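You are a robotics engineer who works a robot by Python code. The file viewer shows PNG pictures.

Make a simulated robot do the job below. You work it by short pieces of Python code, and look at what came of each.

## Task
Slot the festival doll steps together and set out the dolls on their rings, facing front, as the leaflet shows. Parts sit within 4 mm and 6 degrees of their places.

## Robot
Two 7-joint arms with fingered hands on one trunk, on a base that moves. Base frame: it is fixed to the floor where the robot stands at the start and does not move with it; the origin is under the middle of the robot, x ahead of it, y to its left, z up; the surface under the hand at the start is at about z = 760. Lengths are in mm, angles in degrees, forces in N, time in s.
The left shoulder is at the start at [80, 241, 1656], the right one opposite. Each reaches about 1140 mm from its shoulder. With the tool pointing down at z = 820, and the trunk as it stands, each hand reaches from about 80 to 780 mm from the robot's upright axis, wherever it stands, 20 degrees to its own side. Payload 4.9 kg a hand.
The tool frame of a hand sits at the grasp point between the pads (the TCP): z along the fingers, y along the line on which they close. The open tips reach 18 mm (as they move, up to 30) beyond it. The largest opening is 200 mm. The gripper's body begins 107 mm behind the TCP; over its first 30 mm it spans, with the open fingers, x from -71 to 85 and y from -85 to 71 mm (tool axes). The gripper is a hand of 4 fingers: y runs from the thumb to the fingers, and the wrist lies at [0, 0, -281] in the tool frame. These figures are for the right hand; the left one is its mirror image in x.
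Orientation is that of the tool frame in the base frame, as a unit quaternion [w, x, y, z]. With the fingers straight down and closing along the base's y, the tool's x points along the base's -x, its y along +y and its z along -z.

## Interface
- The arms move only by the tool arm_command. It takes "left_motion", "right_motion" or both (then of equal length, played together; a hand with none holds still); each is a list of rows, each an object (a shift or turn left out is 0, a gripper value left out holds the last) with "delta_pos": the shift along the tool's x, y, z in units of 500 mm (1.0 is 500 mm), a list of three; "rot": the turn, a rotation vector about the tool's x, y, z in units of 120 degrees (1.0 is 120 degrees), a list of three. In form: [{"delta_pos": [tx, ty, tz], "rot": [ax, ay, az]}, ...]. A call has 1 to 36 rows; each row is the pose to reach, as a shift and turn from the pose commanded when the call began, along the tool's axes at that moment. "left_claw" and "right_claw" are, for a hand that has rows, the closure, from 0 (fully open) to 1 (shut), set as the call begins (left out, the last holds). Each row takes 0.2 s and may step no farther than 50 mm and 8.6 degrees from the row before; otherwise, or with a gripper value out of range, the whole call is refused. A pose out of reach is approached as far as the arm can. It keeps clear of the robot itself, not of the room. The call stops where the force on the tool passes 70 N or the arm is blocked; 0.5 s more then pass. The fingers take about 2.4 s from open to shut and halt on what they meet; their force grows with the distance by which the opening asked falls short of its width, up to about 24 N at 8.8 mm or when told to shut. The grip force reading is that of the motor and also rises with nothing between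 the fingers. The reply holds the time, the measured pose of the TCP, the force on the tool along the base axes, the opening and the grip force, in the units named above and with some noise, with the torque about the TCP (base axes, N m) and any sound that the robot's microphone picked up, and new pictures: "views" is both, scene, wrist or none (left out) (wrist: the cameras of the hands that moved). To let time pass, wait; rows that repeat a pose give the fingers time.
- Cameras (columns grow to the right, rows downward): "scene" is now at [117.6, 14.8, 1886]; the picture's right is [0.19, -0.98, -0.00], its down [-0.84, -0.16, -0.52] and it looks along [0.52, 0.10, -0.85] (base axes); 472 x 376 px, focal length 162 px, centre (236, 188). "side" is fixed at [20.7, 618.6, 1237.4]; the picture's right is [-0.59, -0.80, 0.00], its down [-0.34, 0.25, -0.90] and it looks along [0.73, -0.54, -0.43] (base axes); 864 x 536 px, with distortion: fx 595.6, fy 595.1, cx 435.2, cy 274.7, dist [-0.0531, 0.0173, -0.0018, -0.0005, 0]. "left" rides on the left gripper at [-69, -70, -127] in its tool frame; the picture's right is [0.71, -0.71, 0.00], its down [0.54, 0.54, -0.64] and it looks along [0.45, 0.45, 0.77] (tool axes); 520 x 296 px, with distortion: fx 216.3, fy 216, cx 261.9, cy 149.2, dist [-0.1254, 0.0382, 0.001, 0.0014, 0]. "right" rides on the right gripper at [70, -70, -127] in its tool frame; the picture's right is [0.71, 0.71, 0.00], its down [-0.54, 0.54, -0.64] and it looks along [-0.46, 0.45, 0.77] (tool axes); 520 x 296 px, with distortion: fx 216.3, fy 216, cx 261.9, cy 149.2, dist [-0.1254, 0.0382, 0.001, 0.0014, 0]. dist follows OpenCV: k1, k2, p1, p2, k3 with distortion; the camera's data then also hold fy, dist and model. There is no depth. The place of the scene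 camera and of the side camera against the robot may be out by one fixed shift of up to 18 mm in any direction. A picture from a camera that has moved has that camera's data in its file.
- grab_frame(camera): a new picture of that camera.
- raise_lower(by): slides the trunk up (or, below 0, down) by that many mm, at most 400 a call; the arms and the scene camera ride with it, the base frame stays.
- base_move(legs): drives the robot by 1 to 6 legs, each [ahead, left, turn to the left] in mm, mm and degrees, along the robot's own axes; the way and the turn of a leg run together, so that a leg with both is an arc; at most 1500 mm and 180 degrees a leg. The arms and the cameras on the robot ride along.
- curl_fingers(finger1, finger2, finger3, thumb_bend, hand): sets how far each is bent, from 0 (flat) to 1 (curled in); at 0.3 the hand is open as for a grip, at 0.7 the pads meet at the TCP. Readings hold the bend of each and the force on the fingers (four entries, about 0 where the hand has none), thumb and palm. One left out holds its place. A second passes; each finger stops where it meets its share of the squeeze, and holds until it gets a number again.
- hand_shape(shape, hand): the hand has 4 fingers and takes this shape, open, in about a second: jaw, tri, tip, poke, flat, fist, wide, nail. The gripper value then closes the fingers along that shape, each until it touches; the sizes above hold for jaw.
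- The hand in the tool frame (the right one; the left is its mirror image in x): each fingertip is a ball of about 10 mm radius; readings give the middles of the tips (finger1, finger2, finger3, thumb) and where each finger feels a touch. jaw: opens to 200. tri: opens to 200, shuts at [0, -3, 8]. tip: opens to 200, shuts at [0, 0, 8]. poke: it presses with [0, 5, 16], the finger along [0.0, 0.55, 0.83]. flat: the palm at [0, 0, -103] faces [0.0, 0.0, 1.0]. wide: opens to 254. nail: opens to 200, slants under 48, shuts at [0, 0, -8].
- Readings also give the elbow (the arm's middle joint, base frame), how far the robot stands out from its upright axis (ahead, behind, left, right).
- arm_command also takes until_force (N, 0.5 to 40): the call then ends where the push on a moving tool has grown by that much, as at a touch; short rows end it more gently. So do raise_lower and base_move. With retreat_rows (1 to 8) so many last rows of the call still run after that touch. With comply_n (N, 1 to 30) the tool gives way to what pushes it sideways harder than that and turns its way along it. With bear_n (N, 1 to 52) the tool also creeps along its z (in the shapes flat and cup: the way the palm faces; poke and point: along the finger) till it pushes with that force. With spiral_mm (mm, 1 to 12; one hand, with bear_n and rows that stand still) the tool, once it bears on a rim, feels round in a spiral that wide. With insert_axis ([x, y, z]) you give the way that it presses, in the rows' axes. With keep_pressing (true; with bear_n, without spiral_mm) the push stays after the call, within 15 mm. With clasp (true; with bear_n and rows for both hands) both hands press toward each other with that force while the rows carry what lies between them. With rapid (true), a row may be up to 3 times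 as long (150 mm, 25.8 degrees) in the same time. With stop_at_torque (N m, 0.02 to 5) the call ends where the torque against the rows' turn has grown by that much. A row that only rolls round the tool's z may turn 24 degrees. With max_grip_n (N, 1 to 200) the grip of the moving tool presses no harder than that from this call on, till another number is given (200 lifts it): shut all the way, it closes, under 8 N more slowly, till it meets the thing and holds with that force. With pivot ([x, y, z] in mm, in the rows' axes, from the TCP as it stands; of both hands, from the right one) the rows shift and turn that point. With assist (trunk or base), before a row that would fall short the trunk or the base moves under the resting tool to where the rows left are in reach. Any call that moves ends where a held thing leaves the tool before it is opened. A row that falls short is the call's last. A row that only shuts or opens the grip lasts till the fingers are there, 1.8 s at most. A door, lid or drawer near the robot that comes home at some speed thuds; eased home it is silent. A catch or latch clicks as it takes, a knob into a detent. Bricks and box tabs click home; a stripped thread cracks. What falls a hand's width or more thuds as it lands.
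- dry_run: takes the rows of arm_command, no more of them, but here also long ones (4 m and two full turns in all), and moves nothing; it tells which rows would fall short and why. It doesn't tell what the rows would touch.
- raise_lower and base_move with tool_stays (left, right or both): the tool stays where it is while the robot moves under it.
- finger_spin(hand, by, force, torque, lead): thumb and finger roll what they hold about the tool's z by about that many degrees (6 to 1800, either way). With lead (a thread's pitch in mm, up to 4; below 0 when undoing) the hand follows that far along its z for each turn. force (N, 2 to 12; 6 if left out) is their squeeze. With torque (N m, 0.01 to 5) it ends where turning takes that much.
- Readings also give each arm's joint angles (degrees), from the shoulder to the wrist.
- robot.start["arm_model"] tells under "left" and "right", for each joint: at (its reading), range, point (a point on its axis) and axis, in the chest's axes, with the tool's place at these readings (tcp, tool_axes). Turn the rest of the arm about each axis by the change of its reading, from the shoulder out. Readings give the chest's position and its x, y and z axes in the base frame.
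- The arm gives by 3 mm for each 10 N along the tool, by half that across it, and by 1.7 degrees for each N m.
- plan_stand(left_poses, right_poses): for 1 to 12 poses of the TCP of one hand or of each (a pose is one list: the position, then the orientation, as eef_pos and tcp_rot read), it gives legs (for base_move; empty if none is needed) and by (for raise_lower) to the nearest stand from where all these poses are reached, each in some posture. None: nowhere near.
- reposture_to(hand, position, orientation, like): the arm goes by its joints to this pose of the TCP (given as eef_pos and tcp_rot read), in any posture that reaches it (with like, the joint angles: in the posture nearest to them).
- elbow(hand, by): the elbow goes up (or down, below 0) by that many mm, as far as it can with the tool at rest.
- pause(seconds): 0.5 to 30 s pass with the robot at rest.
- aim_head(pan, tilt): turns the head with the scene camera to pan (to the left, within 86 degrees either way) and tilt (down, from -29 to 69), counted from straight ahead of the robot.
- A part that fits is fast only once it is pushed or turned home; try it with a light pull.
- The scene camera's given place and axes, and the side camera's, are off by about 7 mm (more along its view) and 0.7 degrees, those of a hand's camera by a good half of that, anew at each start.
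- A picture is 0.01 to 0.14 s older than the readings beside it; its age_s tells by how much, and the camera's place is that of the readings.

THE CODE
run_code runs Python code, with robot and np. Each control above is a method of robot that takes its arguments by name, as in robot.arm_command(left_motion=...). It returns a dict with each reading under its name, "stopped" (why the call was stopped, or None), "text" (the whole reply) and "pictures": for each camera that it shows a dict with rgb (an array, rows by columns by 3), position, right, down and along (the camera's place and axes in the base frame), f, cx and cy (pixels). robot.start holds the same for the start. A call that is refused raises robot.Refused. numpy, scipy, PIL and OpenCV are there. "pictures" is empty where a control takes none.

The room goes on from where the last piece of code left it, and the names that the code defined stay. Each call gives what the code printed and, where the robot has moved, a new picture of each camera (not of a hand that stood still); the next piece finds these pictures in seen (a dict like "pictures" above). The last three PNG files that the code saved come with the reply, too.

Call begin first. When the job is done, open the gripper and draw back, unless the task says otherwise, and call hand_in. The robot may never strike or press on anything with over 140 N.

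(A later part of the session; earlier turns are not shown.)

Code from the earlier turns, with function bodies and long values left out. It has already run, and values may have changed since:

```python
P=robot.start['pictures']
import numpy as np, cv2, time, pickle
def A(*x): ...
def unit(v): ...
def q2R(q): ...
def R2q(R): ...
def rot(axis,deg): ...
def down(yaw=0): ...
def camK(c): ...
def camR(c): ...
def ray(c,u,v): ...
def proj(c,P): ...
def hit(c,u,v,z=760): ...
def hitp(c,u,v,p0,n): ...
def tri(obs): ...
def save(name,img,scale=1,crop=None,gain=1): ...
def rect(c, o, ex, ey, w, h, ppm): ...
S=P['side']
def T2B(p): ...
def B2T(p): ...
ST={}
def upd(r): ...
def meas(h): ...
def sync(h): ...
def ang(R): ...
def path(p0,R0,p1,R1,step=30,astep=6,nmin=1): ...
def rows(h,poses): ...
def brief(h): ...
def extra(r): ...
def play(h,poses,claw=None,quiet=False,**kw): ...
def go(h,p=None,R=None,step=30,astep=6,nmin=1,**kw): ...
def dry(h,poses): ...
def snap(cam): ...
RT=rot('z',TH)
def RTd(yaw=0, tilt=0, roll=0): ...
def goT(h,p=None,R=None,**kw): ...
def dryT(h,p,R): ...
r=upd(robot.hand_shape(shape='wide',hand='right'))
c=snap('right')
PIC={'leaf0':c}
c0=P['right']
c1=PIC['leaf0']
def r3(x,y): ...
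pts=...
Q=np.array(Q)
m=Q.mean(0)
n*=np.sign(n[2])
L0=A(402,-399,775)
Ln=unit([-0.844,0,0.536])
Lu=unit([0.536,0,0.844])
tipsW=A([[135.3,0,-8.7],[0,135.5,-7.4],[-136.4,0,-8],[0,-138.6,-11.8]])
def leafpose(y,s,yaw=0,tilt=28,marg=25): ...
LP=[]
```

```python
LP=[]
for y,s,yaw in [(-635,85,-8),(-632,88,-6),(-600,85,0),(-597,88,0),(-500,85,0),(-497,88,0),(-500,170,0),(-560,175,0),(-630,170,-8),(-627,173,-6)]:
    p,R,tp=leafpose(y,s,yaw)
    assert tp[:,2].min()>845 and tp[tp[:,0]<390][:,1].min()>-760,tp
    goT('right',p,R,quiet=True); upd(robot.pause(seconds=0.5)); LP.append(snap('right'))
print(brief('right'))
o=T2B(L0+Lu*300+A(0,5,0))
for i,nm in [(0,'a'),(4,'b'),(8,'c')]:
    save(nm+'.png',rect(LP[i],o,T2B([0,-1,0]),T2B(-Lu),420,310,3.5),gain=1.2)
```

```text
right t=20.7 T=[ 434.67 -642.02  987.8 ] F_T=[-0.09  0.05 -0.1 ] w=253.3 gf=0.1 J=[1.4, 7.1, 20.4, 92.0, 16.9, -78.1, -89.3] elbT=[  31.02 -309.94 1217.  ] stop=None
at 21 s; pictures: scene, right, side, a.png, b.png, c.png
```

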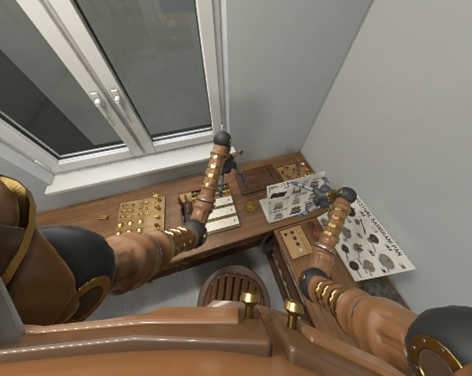

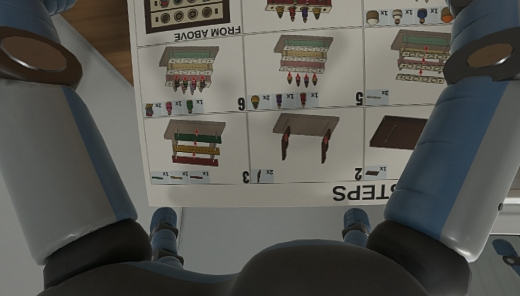

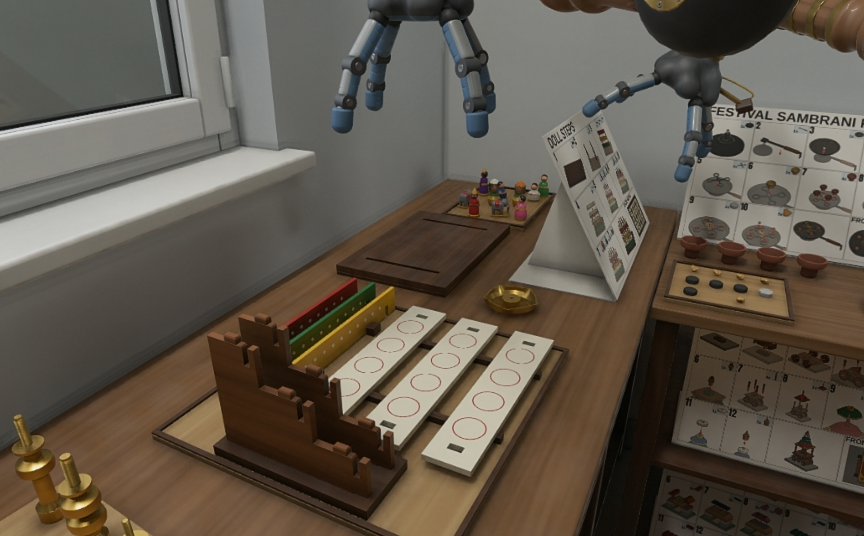

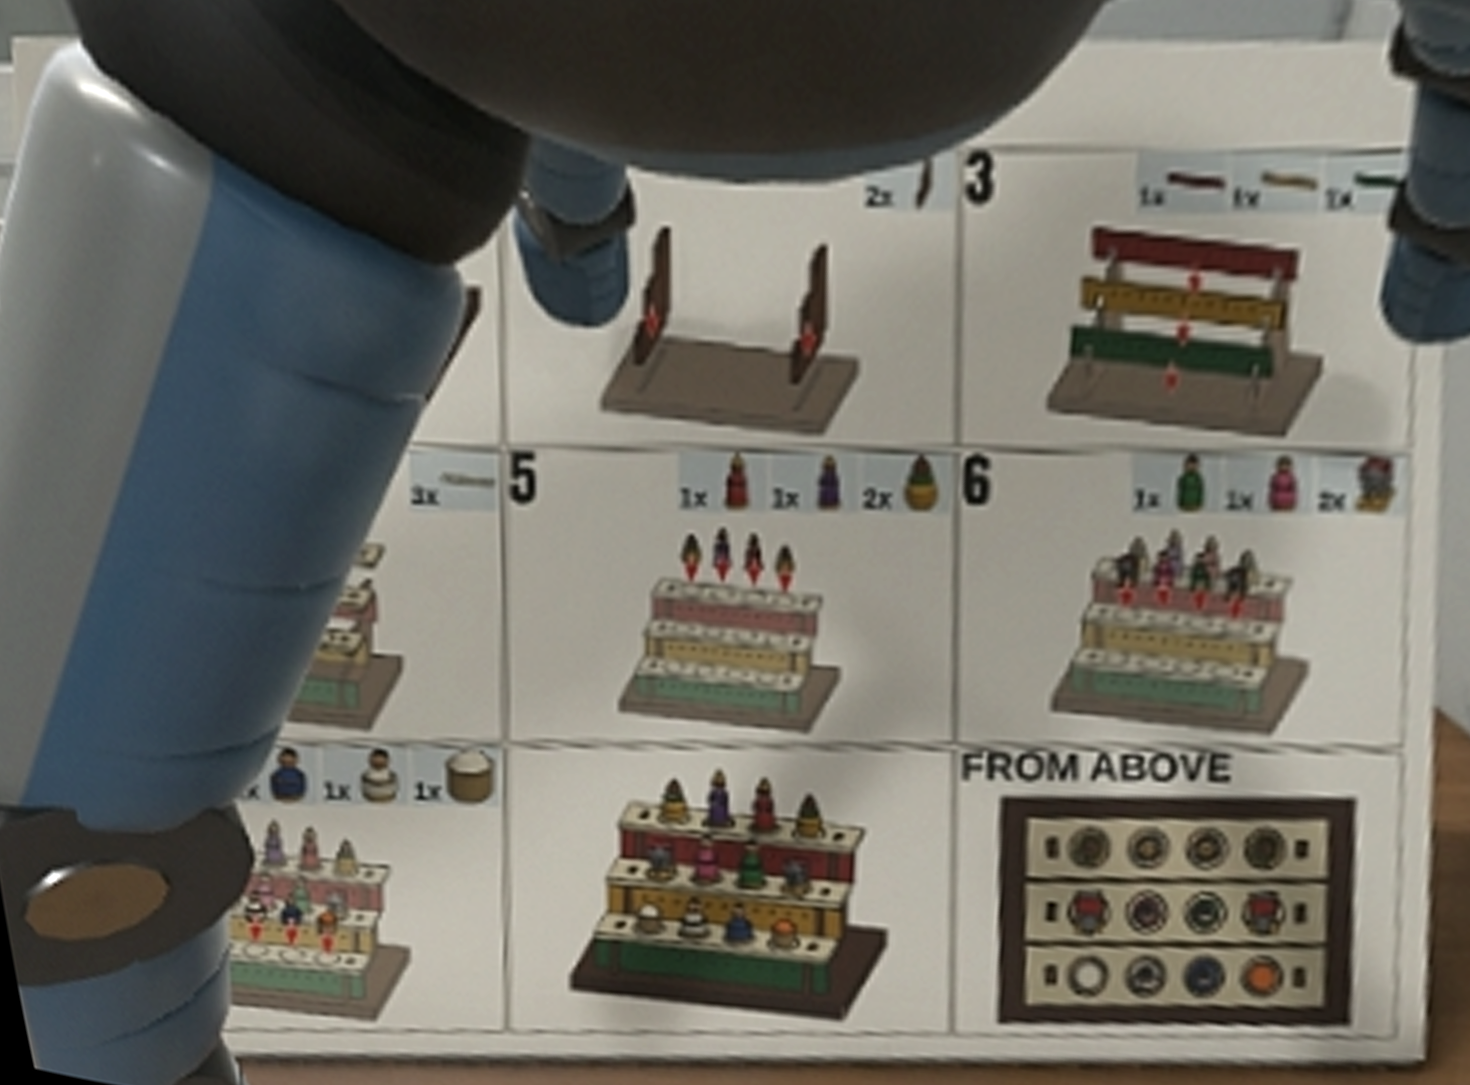

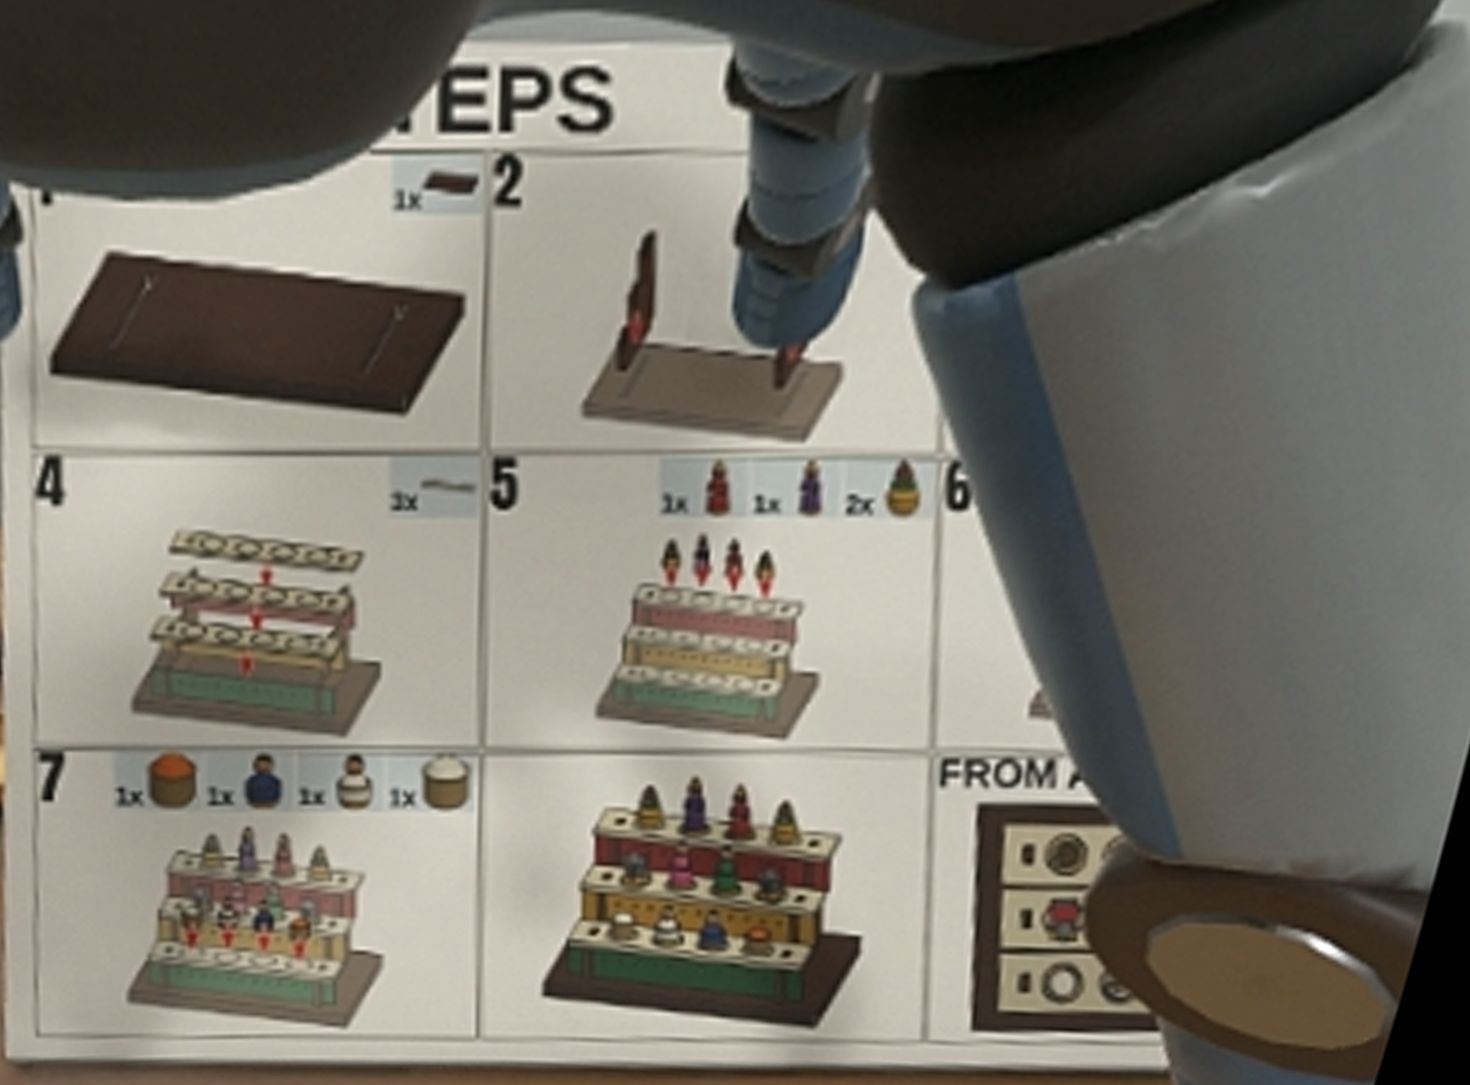

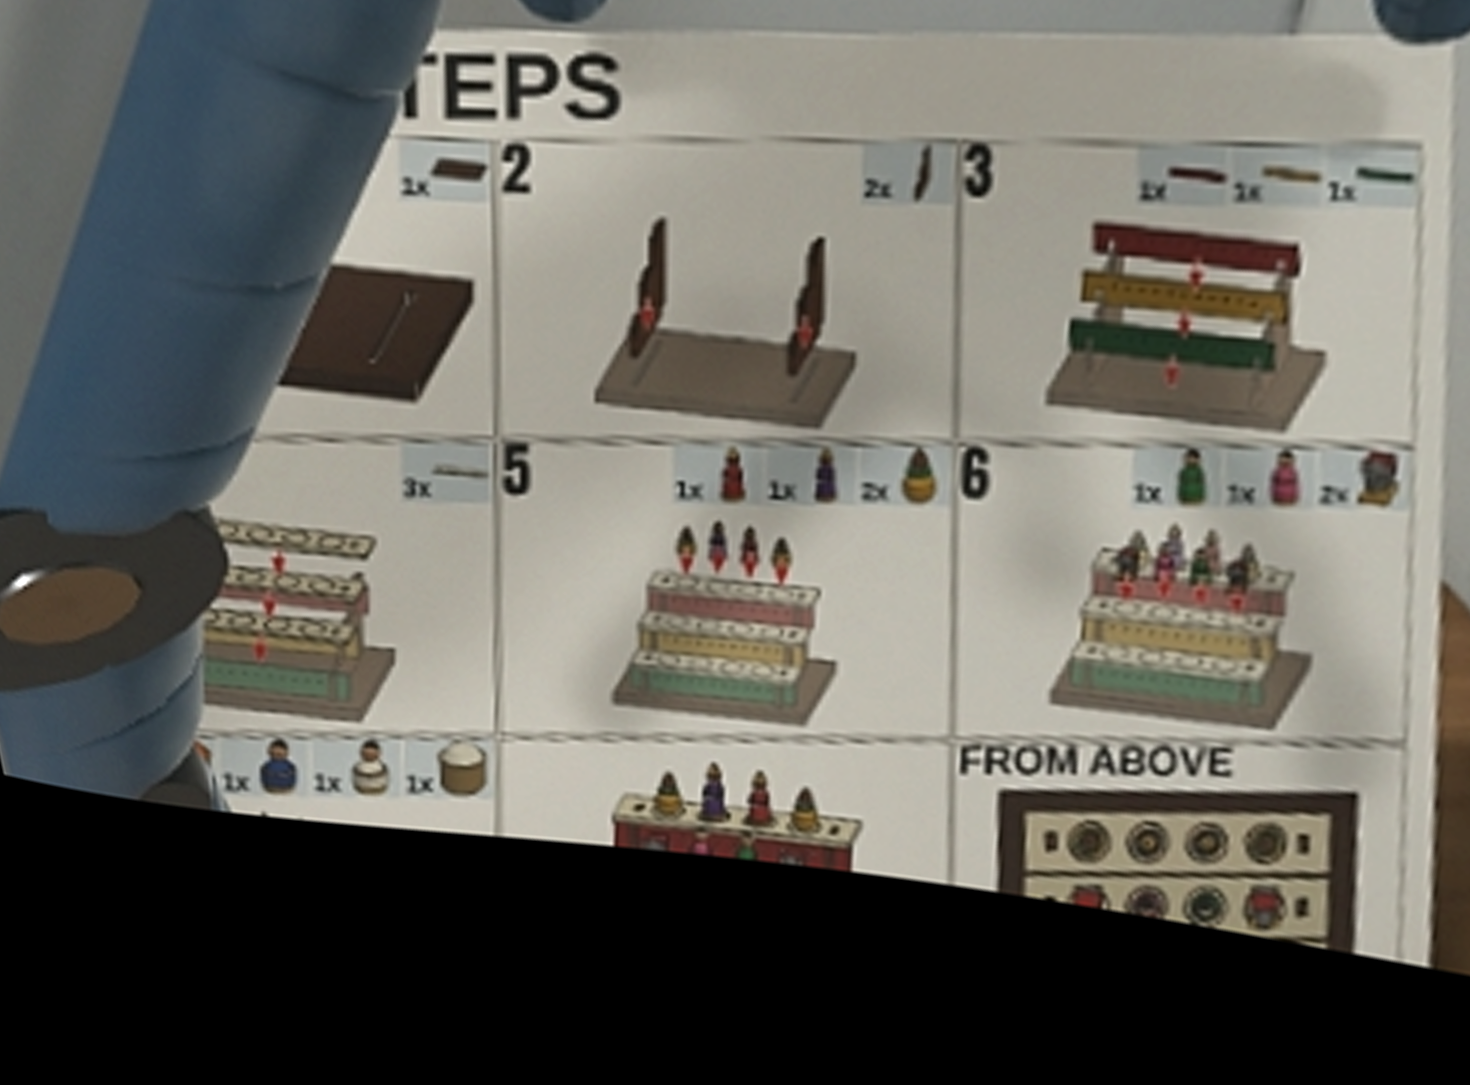

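```python
def merge(cams,x0,y0,w,h,ppm=9):
    oo=o+T2B([0,-1,0])*x0+T2B(-Lu)*y0
    ims=[rect(c,oo,T2B([0,-1,0]),T2B(-Lu),w,h,ppm).astype(np.float32) for c in cams]
    g0=cv2.GaussianBlur(ims[0].mean(2),(0,0),4); acc=[ims[0]]
    for im in ims[1:]:
        g=cv2.GaussianBlur(im.mean(2),(0,0),4)
        (dx,dy),_=cv2.phaseCorrelate(g0,g,cv2.createHanningWindow(g.shape[::-1],cv2.CV_32F))
        W=np.array([[1,0,dx],[0,1,dy],[0,0,1]],np.float32)
        try:
            cc,W=cv2.findTransformECC(g0,g,W,cv2.MOTION_HOMOGRAPHY,(3,100,1e-6))
            print(cc)
            if cc>0.9: acc.append(cv2.warpPerspective(im,W,g.shape[::-1],flags=cv2.INTER_CUBIC|cv2.WARP_INVERSE_MAP,borderMode=cv2.BORDER_REPLICATE))
        except Exception as e: print('fail')
    m=np.mean(acc,0); m=m+1.2*(m-cv2.GaussianBlur(m,(0,0),ppm*0.8))
    return np.clip(m*1.35,0,255).astype(np.uint8)
save('a.png',merge(LP[:4],270,210,132,88,10))
save('b.png',merge(LP[:6],143,210,132,88,10))
save('c.png',merge([LP[8],LP[9],LP[7],LP[0],LP[1]],270,40,132,172,7))
```

```text
0.9882071760026313
0.9663194842742717
0.9678872365237163
0.9926396880580088
0.943344222769072
0.9417050820139656
0.9646622127442914
0.9683668580517948
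0.9897196558501539
fail
0.9054723207345656
fail
at 21 s; pictures: a.png, b.png, c.png
```

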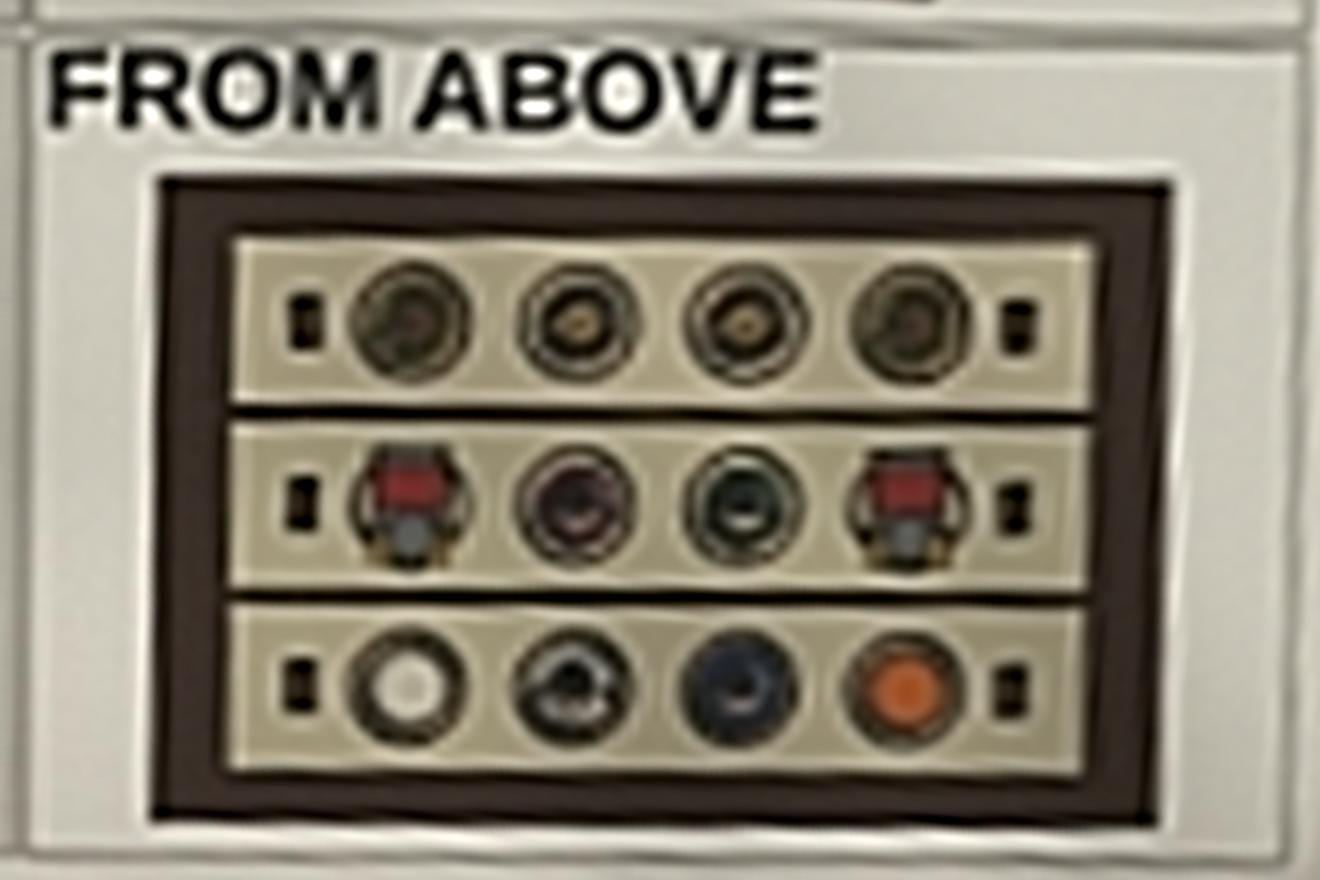

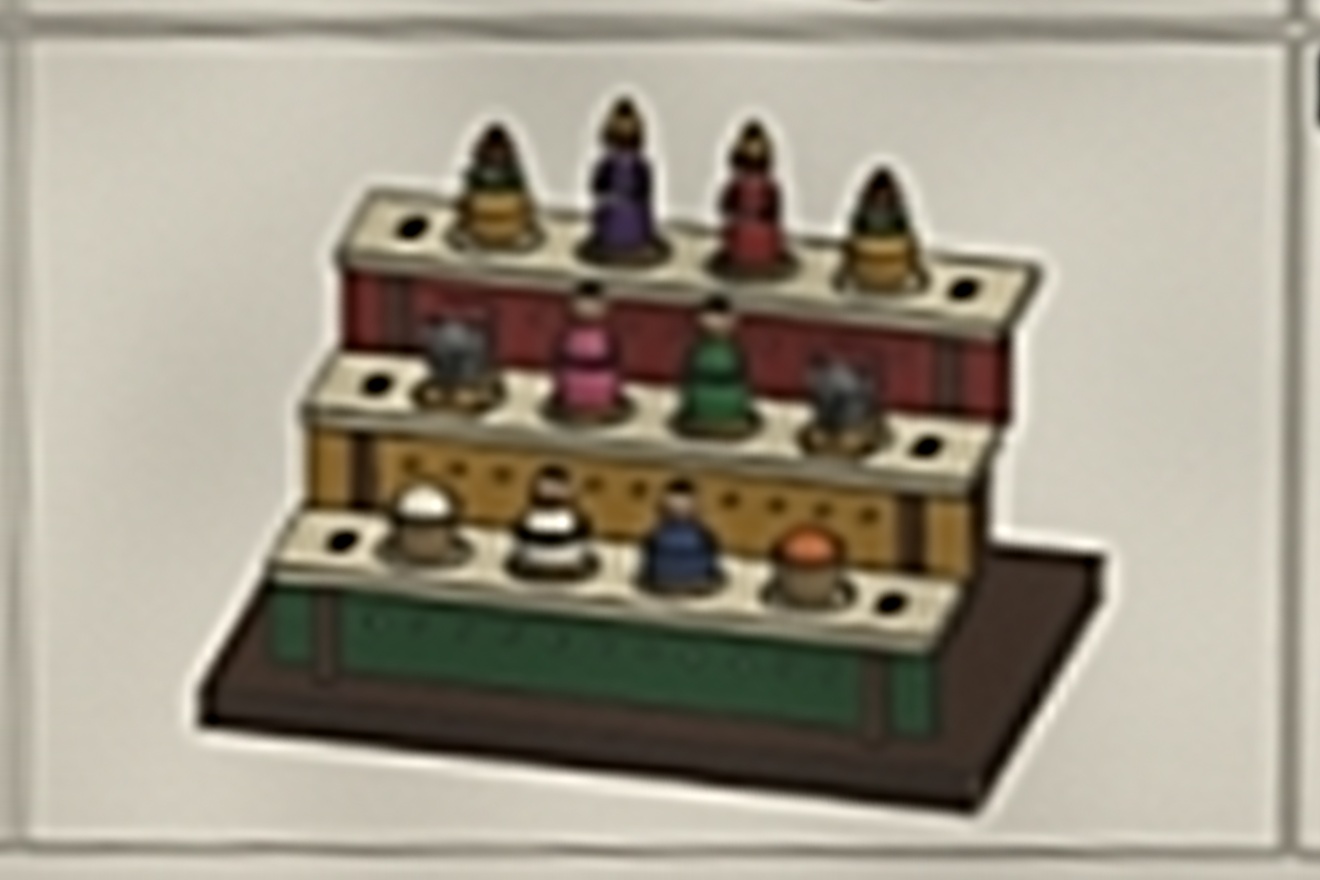

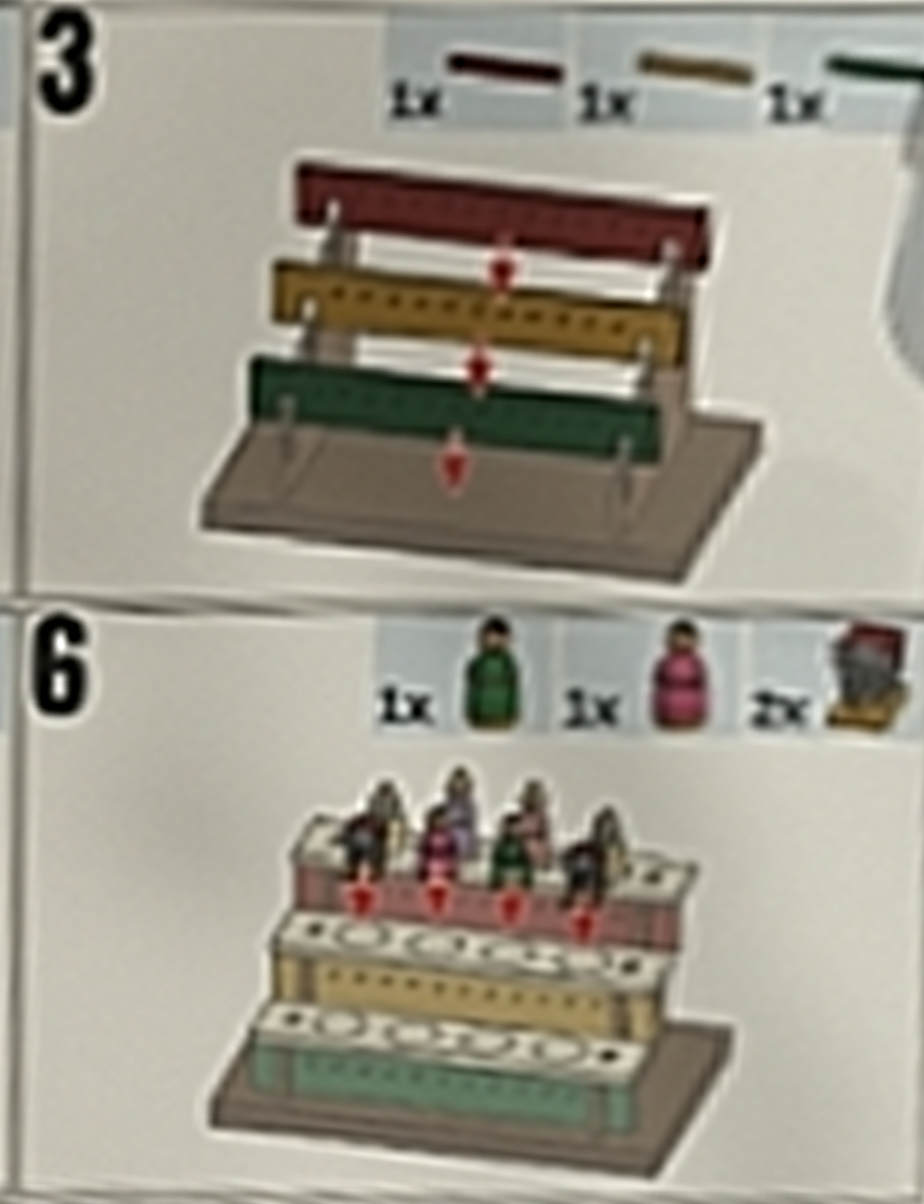

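```python
goT('right',(370,-560,1060),RTd(-45,15),quiet=True)
goT('right',(380,-420,1120),RTd(-45,0),quiet=True); print(brief('right'))
upd(robot.hand_shape(shape='jaw',hand='right'))
r=upd(robot.aim_head(pan=-60,tilt=69)); h1=r['pictures']['scene']; save('a.png',h1,3,gain=1.3)
r=upd(robot.aim_head(pan=28,tilt=69)); h2=r['pictures']['scene']; save('b.png',h2,3,gain=1.3)
r=upd(robot.aim_head(pan=-10,tilt=45)); h3=r['pictures']['scene']; save('c.png',h3,3,gain=1.3)
print(ST['stands out'])
```

```text
right t=29.1 T=[ 377.09 -417.16 1121.4 ] F_T=[ 0.3 -0.5  0.4] w=253.3 gf=0.1 J=[-73.6, 54.6, 104.3, 118.3, -52.3, -95.2, -120.7] elbT=[ 239.42  -21.74 1386.5 ] stop=None
[774.0, 300.0, 334.0, 344.0]
at 35 s; pictures: scene, right, side, a.png, b.png, c.png
```

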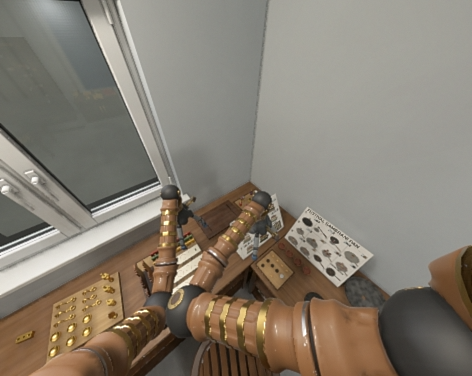

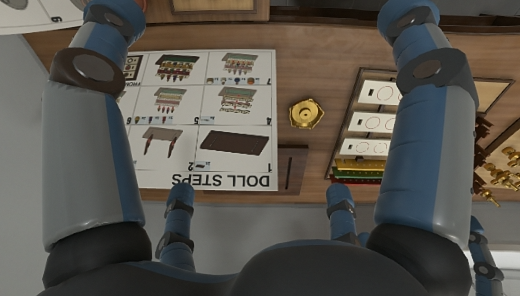

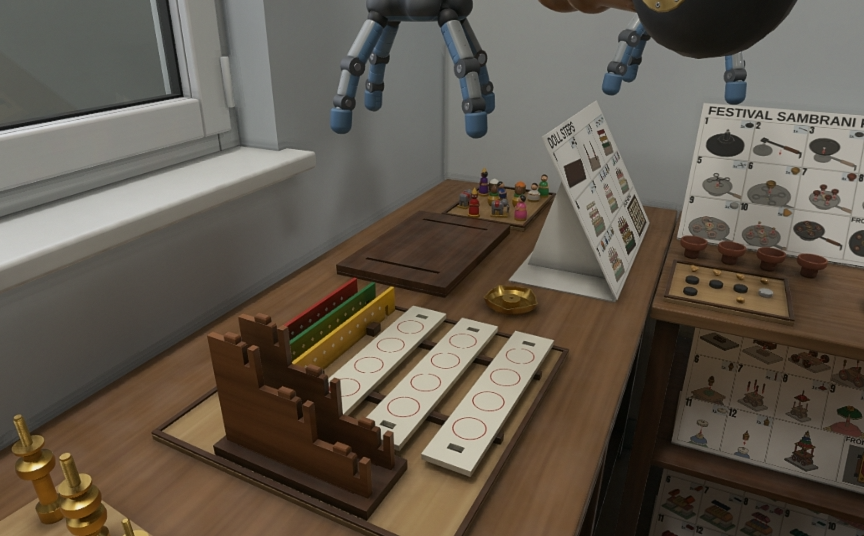

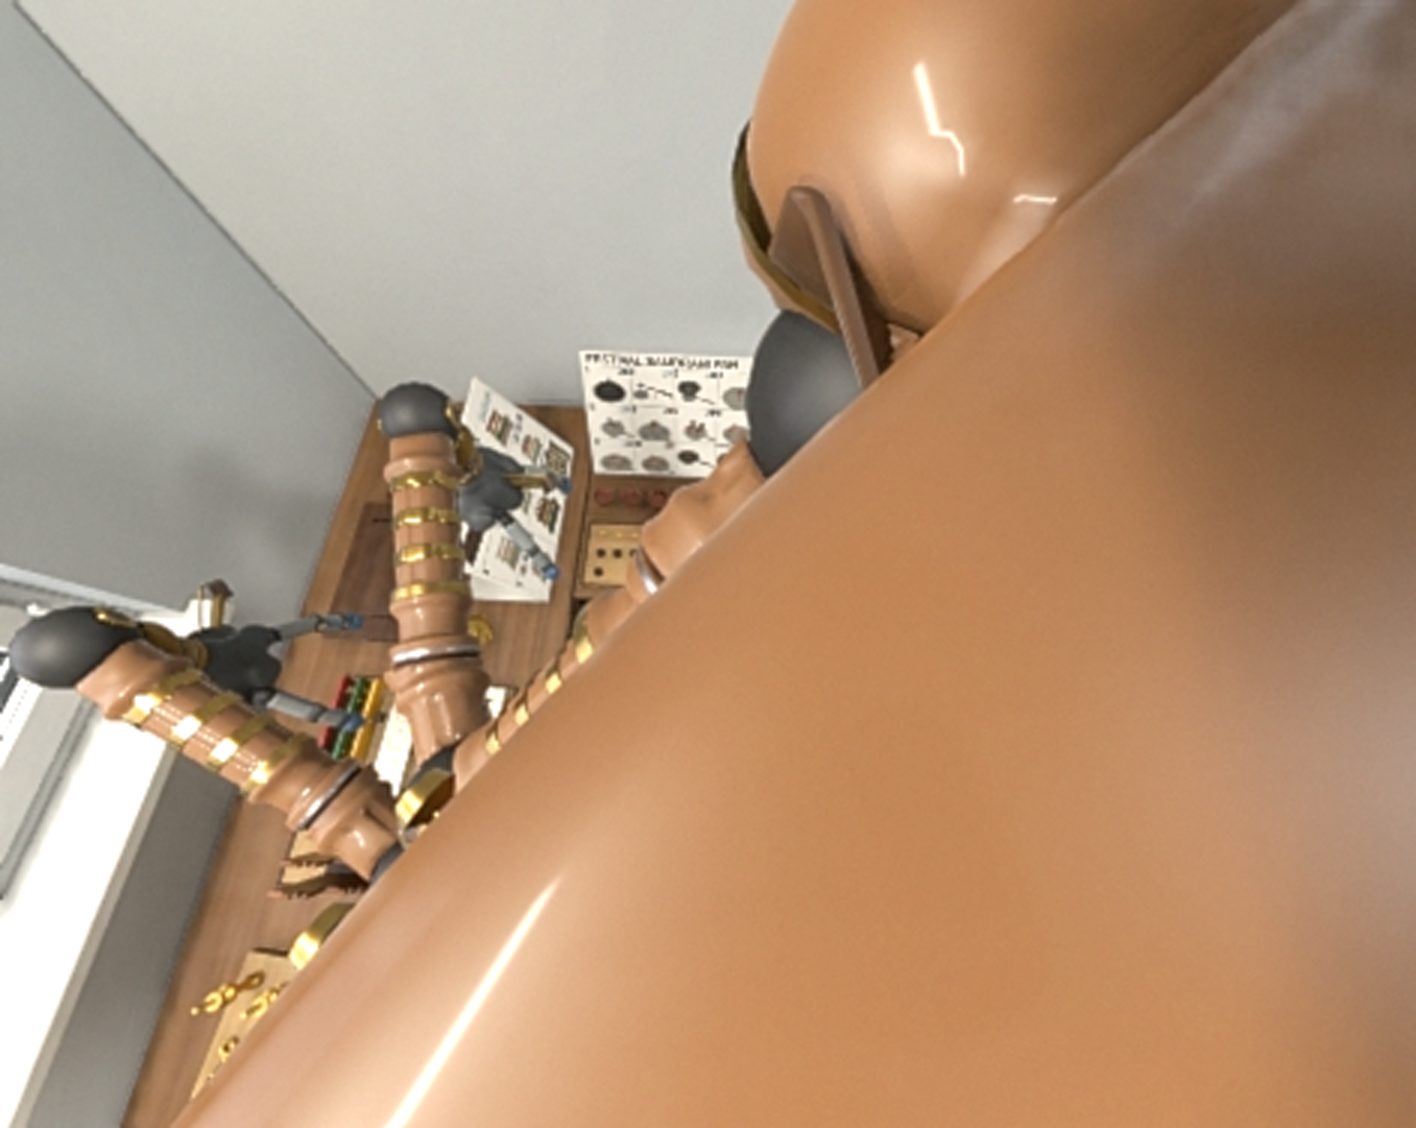

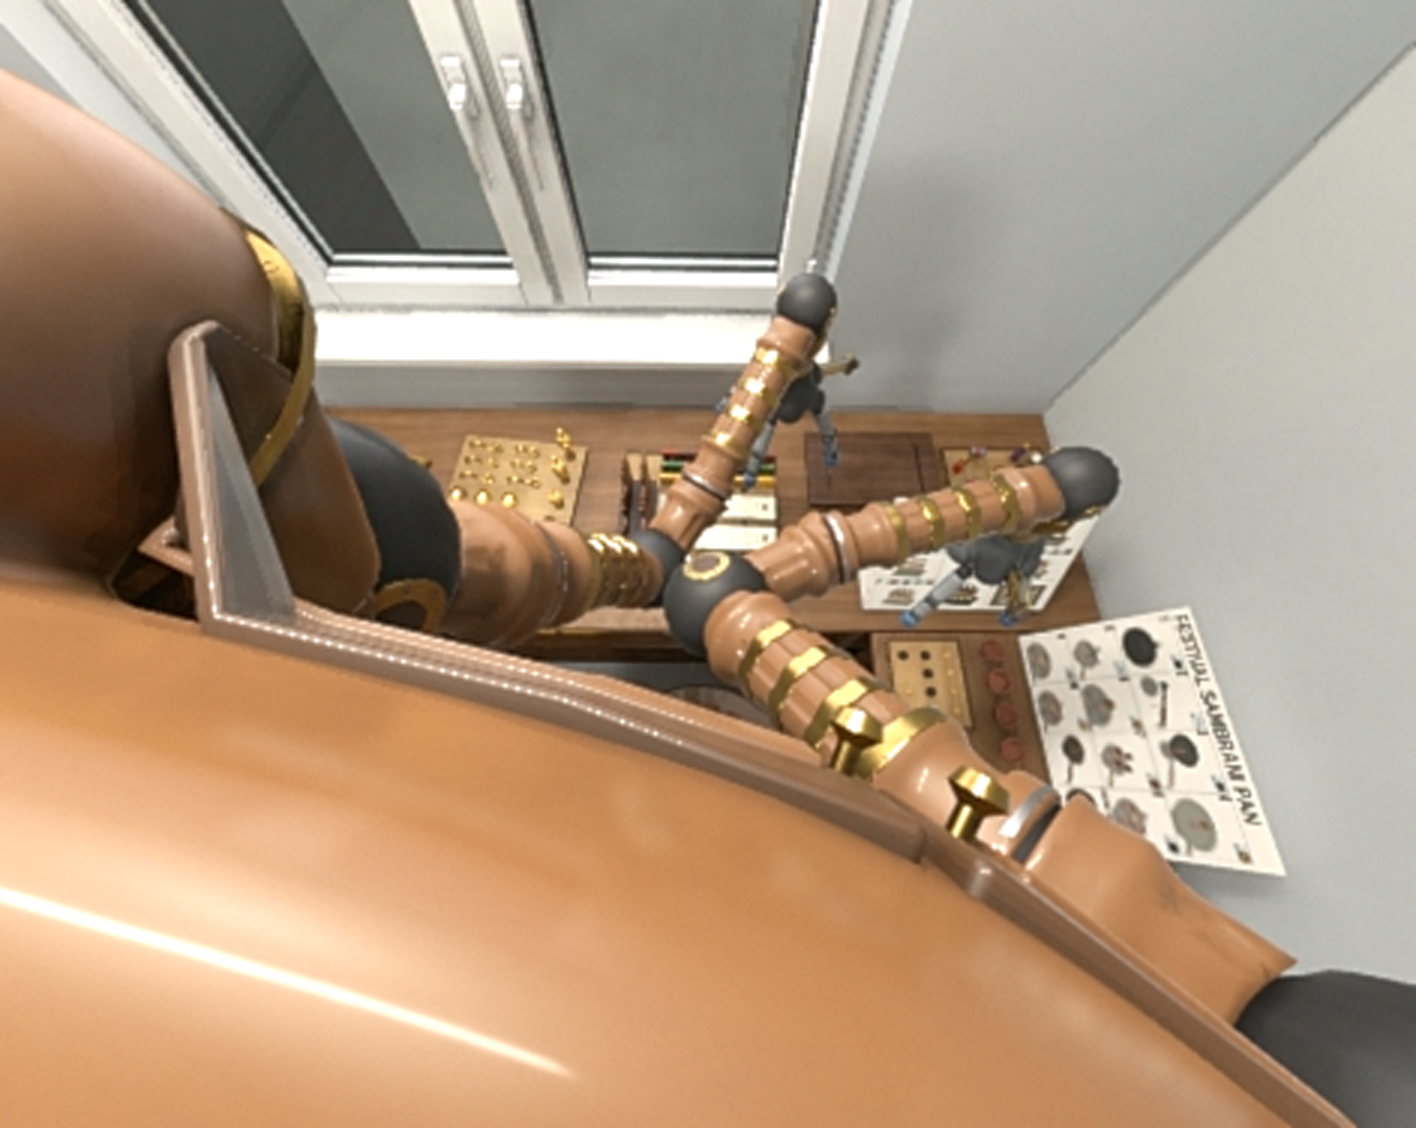

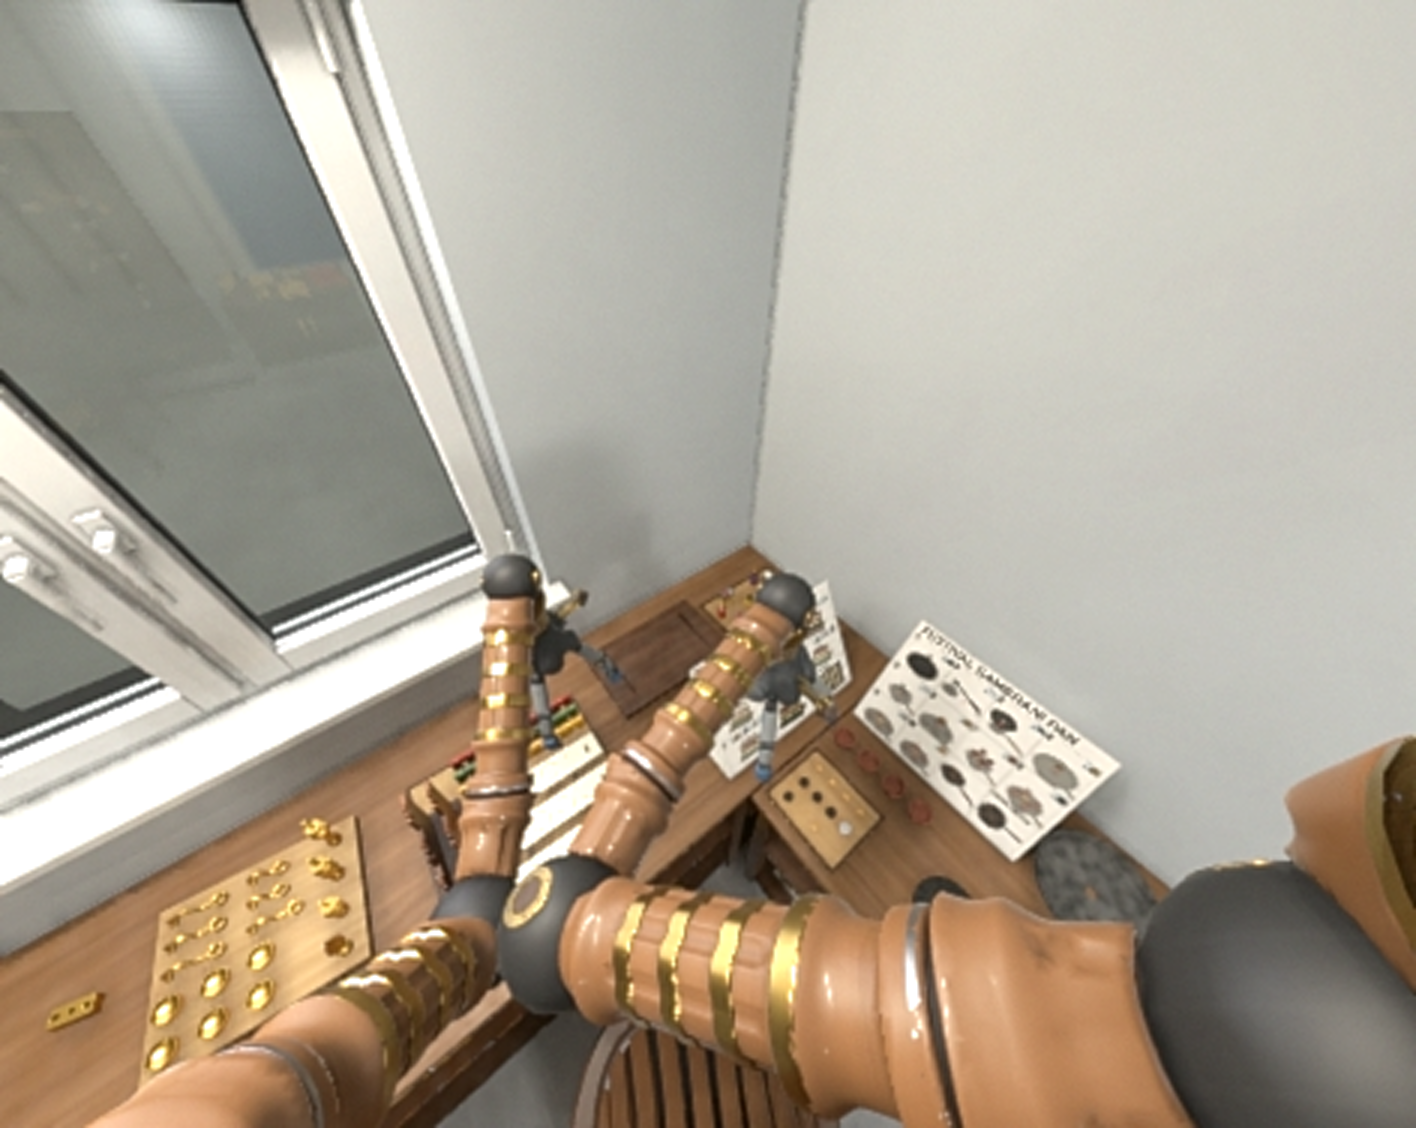

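```python
lib4=r'''
AM=robot.start['arm_model']
def fk(h,q,chest=None):
    m=AM[h]; R=np.eye(3); t=np.zeros(3); pts=[]
    for i in range(7):
        p=R@A(m['point'][i])+t; a=R@A(m['axis'][i]); pts.append(p)
        Ri=rot(a,q[i]-m['at'][i]); R=Ri@R; t=Ri@(t-p)+p
    tcp=R@A(m['tcp'])+t; Rt=R@A(m['tool_axes']).T
    cp,cR=chest if chest is not None else (A(ST['chest position']),A(ST['chest axes']).T)
    return np.array([cR@p+cp for p in pts]),cR@tcp+cp,cR@Rt
'''
open('lib4.py','w').write(lib4); exec(lib4)
for h in('right','left'):
    pts,t,R=fk(h,ST[h+'_joint angles']); print(pts,t-meas(h)[0],ang(R.T@meas(h)[1]),ST[h+'_elbow'])
c=seen['right']; PIC['sv0']=c
def topview(c,x0,x1,y0,y1,z,ppm,grid=50,gain=1.3):
    # table frame: X up in the picture, Y to the left
    im=rect(c,T2B([x1,y1,z]),T2B([0,-1,0]),T2B([-1,0,0]),y1-y0,x1-x0,ppm)
    im=np.clip(im*float(gain),0,255).astype(np.uint8)
    if grid:
        for x in range(int(np.ceil(x0/grid))*grid,int(x1),grid):
            v=int(round((x1-x)*ppm)); cv2.line(im,(0,v),(12,v),(0,255,255),1); cv2.putText(im,str(x),(14,v+4),0,0.4,(0,255,255),1)
            for y in range(int(np.ceil(y0/grid))*grid,int(y1),grid):
                u=int(round((y1-y)*ppm)); cv2.drawMarker(im,(u,v),(0,255,255),0,5,1)
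        for y in range(int(np.ceil(y0/grid))*grid,int(y1),grid):
            u=int(round((y1-y)*ppm)); cv2.putText(im,str(y),(u-15,12),0,0.4,(0,255,255),1)
    return im
save('a.png',topview(c,200,1100,-1050,250,760,1.1,100))
save('b.png',topview(S,200,1100,-1050,250,760,1.1,100))
save('c.png',topview(h2,100,1100,-1050,850,760,0.8,100))
```

```text
[[  81.51 -238.7  1767.44]
 [  81.41 -238.88 1657.14]
 [ 112.32 -134.02 1579.29]
 [ 221.14   93.57 1389.38]
 [ 335.97   17.24 1377.25]
 [ 525.11 -188.38 1404.69]
 [ 525.63 -188.6  1334.69]] [-1.9   2.14  2.69] 0.35695520639087003 [221.6, 93.2, 1386.5]
[[  81.51  243.2  1766.81]
 [  81.4   243.1  1656.51]
 [ 123.02  235.18 1529.22]
 [ 259.21  213.6  1245.21]
 [ 396.09  201.34 1262.57]
 [ 650.44  180.99 1379.39]
 [ 650.54  180.95 1309.39]] [-3.24 -0.08  3.48] 0.2321078441006201 [256.1, 211.5, 1244.4]
at 35 s; pictures: a.png, b.png, c.png
```

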